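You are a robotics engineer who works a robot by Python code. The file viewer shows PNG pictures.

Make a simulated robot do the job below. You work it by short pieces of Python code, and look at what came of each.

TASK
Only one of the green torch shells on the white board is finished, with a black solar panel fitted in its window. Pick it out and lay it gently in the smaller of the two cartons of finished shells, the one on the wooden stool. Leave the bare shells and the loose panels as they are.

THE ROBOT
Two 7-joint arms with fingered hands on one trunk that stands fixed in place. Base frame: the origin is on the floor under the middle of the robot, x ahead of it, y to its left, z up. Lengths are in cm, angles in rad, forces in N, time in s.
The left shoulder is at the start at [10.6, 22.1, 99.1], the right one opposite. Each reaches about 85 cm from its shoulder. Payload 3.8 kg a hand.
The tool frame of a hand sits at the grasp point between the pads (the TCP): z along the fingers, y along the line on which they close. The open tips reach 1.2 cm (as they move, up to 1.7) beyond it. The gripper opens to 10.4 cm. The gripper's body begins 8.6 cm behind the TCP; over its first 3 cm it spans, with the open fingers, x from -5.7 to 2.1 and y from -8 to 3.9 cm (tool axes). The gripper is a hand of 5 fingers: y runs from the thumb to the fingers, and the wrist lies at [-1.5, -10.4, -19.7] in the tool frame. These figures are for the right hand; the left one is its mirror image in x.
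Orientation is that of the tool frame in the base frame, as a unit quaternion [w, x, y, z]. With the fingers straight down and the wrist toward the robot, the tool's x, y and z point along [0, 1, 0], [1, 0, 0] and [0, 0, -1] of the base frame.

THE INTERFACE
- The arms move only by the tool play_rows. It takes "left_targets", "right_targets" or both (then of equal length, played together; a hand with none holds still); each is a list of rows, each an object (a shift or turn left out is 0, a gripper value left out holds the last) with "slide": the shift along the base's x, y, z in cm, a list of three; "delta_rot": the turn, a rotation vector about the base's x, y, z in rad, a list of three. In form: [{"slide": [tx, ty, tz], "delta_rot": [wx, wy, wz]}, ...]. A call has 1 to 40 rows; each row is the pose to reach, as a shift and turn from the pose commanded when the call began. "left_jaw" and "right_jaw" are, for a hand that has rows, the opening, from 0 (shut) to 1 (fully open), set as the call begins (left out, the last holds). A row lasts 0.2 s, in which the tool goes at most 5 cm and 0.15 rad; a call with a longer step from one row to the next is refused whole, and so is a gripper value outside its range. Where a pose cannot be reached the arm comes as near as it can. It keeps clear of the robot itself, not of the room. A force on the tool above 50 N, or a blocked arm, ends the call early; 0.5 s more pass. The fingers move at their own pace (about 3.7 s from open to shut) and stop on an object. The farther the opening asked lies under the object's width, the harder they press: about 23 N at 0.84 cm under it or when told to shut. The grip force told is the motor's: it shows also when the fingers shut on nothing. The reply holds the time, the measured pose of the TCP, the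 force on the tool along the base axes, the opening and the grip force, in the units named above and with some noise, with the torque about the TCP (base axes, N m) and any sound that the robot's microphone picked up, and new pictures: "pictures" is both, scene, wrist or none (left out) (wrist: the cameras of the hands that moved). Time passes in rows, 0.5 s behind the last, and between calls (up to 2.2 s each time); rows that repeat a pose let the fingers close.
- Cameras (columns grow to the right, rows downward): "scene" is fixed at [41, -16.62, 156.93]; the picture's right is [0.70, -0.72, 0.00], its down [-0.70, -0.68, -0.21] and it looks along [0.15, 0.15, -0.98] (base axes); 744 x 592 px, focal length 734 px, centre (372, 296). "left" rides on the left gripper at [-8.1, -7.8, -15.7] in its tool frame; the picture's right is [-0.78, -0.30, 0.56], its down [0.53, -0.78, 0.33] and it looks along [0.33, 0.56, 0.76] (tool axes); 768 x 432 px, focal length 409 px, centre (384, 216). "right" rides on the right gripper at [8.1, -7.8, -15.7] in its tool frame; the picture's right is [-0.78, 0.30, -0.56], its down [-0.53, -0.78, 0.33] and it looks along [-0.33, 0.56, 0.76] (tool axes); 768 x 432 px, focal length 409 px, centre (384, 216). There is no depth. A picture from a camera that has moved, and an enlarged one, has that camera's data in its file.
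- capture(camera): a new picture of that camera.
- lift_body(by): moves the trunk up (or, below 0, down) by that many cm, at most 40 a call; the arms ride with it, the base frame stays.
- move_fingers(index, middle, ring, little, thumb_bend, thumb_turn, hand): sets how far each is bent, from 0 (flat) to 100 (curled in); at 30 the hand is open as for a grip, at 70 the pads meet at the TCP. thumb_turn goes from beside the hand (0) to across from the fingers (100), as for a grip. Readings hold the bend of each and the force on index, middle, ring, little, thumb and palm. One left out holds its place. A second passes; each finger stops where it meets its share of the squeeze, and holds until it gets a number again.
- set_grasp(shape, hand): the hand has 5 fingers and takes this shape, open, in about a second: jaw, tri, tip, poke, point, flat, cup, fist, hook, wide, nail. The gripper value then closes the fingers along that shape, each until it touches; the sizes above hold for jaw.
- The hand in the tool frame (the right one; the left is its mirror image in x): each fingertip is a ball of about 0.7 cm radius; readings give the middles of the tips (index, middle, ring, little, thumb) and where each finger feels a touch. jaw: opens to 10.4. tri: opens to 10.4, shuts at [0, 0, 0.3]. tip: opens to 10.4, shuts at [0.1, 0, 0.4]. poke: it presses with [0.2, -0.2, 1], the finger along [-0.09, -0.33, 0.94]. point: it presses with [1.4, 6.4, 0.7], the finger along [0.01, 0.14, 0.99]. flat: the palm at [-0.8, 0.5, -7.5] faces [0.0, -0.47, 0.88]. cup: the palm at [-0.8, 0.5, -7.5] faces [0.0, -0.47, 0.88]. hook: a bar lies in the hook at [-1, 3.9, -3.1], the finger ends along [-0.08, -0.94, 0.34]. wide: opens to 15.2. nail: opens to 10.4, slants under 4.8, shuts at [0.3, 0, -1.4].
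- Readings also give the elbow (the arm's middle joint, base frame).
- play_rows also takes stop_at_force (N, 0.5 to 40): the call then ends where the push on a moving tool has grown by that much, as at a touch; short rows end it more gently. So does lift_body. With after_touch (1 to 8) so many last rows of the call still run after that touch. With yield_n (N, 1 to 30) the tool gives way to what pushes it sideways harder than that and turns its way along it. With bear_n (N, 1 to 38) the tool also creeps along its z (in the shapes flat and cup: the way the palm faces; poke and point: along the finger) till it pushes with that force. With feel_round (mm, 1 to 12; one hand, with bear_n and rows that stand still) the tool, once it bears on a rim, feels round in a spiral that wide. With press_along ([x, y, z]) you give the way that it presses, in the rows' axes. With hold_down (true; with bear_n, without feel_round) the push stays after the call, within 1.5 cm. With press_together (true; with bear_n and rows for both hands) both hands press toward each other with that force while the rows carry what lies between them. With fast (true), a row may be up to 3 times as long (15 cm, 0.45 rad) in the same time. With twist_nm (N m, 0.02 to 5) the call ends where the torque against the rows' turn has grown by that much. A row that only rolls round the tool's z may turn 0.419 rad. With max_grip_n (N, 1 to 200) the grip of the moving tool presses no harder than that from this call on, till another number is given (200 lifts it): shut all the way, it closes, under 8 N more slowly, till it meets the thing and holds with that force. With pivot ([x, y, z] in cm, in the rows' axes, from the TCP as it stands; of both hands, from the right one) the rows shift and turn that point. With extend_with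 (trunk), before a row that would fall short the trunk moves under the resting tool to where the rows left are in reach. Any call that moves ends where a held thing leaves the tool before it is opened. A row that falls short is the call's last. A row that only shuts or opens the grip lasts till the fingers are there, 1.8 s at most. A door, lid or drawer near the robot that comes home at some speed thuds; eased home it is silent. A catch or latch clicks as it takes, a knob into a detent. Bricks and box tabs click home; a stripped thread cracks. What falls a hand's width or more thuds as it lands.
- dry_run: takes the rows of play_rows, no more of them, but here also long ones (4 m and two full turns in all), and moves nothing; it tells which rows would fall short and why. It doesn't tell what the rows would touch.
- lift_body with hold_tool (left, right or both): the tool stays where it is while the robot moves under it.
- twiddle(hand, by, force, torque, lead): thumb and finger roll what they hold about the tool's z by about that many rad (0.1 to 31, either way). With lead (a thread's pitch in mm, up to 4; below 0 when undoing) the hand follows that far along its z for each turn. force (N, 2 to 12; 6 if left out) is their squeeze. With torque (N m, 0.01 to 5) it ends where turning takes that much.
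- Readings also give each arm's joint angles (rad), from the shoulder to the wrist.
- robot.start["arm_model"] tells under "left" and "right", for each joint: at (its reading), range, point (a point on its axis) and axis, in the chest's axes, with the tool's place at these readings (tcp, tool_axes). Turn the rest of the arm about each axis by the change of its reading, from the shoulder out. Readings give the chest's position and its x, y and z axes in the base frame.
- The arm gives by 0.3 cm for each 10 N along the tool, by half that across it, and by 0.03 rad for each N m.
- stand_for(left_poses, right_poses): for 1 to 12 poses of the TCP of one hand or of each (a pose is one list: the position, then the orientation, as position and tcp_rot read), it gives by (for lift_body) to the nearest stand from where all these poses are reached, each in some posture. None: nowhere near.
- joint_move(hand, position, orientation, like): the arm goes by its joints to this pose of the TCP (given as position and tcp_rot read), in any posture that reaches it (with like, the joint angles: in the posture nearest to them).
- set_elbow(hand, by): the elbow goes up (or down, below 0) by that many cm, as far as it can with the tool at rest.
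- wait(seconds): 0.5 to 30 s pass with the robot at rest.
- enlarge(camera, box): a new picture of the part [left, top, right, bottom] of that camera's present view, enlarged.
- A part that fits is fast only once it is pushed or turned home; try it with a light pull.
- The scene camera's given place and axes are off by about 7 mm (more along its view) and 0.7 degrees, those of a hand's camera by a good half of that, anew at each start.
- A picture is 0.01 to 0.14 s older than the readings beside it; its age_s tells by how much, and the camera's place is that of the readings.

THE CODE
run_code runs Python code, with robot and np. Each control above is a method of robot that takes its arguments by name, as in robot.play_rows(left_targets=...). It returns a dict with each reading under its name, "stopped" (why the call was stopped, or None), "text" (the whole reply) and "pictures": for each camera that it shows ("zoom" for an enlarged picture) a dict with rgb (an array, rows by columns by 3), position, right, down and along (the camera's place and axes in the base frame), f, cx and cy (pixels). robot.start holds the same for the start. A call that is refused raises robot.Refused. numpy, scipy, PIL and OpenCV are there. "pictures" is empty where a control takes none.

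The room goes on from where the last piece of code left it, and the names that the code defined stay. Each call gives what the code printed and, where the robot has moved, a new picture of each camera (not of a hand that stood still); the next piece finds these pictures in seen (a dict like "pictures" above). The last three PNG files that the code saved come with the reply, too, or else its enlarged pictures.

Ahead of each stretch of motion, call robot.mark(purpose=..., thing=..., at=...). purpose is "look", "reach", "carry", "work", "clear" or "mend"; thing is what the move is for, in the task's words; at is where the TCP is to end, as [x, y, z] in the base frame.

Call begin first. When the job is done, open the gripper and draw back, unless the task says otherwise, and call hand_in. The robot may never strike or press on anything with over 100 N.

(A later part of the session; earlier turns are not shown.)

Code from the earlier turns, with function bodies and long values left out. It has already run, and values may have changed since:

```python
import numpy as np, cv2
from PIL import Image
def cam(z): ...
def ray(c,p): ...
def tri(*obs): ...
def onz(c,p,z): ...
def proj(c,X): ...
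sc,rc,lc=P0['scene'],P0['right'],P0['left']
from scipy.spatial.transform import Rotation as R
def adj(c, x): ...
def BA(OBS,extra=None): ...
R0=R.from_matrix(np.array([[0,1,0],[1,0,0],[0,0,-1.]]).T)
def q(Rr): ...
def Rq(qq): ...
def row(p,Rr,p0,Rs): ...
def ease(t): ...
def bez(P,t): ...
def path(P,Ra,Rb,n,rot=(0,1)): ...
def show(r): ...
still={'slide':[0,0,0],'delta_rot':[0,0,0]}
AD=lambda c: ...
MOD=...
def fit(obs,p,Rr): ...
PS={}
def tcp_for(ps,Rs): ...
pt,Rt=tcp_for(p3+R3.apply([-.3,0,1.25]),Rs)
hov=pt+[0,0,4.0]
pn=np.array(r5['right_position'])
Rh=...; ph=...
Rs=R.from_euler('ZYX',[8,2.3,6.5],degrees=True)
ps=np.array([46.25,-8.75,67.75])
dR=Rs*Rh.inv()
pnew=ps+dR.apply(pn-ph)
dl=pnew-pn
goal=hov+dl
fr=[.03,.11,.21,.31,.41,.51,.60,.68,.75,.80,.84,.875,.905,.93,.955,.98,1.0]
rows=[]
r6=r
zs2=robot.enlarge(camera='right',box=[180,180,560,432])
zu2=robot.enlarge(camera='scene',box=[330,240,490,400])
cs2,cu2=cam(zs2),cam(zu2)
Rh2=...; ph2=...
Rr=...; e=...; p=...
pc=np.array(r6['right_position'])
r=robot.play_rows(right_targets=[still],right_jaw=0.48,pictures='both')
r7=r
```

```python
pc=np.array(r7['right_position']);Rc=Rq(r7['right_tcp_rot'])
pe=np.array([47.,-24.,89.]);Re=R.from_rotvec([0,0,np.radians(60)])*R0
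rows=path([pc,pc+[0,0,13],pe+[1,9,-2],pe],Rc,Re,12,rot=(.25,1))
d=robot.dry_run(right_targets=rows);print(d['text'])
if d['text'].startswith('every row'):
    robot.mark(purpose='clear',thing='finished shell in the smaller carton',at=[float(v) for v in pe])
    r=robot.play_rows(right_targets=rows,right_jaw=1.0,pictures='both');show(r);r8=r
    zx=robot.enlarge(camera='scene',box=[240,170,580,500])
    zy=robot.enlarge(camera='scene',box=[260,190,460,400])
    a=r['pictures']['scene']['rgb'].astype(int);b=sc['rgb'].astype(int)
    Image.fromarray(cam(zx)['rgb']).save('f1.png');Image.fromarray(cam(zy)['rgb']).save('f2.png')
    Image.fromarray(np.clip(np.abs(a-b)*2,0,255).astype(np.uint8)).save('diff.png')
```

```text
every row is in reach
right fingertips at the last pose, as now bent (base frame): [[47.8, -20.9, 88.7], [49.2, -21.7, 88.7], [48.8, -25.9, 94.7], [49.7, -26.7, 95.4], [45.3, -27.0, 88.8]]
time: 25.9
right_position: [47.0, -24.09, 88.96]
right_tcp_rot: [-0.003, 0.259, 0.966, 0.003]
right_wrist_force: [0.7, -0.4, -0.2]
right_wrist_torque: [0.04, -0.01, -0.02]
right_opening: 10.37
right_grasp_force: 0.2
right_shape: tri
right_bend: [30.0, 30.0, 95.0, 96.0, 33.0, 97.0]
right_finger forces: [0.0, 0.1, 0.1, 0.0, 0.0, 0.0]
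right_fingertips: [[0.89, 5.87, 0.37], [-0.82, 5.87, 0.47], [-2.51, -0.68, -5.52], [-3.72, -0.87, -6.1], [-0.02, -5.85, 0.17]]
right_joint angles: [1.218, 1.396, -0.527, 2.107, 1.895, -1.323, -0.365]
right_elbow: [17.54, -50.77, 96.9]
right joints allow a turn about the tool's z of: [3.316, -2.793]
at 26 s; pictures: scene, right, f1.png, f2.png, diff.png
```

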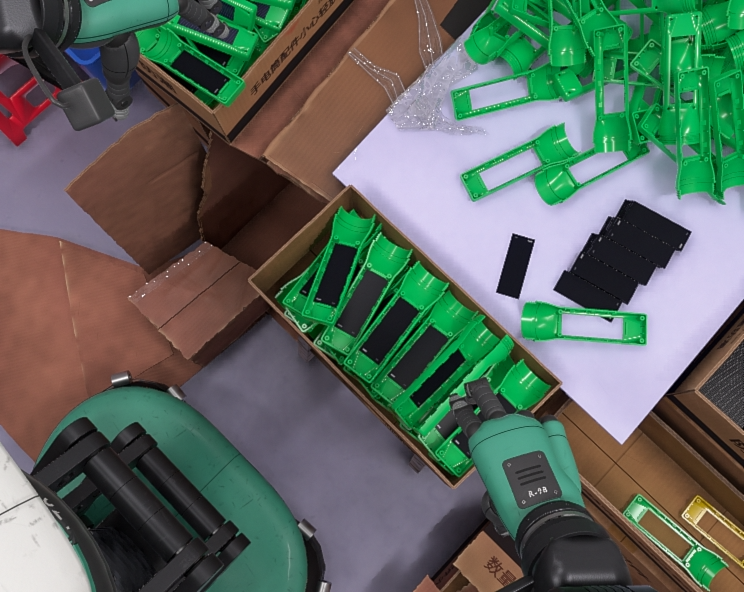

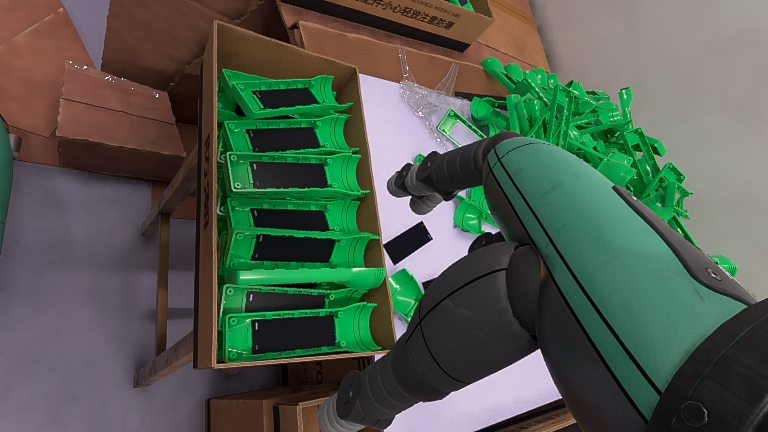

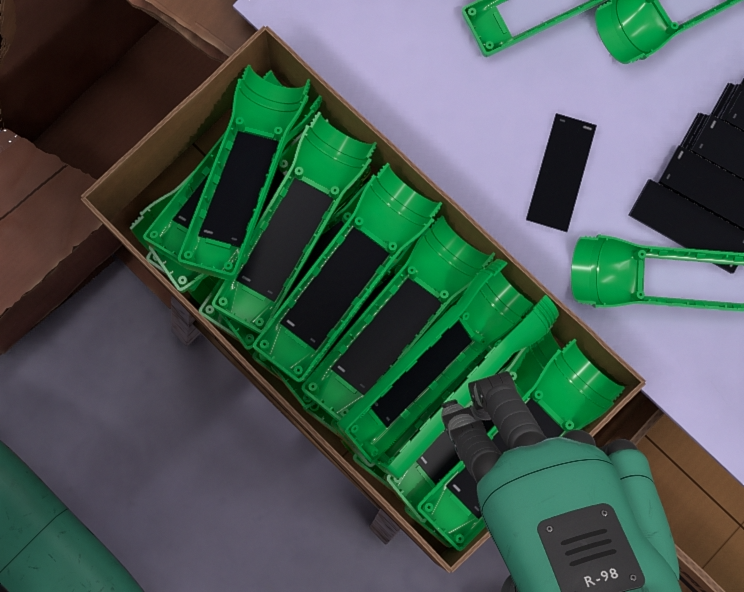

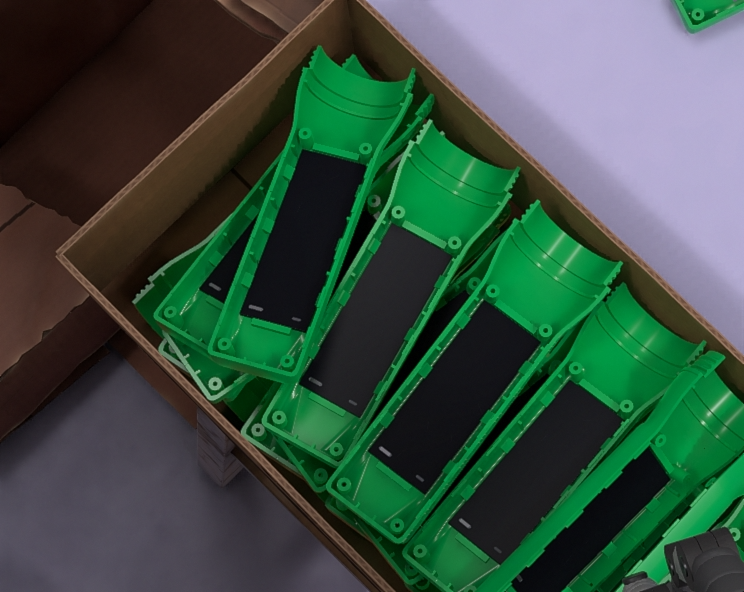

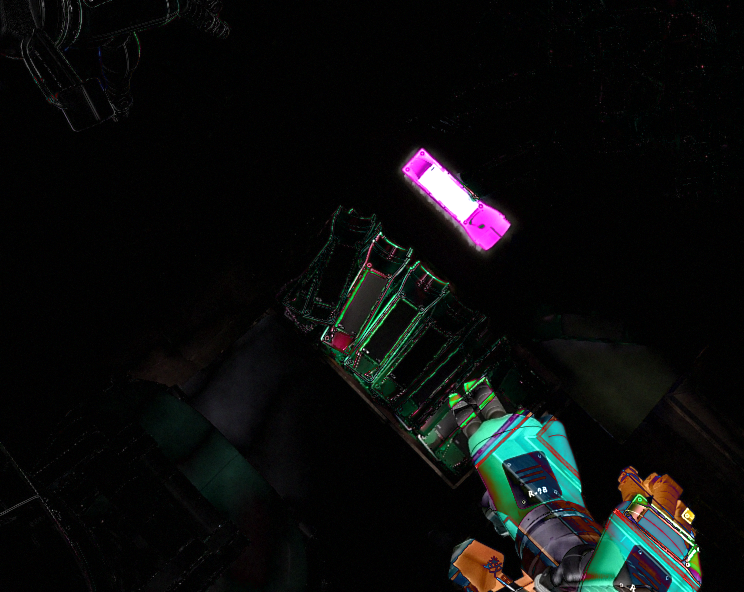

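Request:
hand_in()

```text
Handed in.
```

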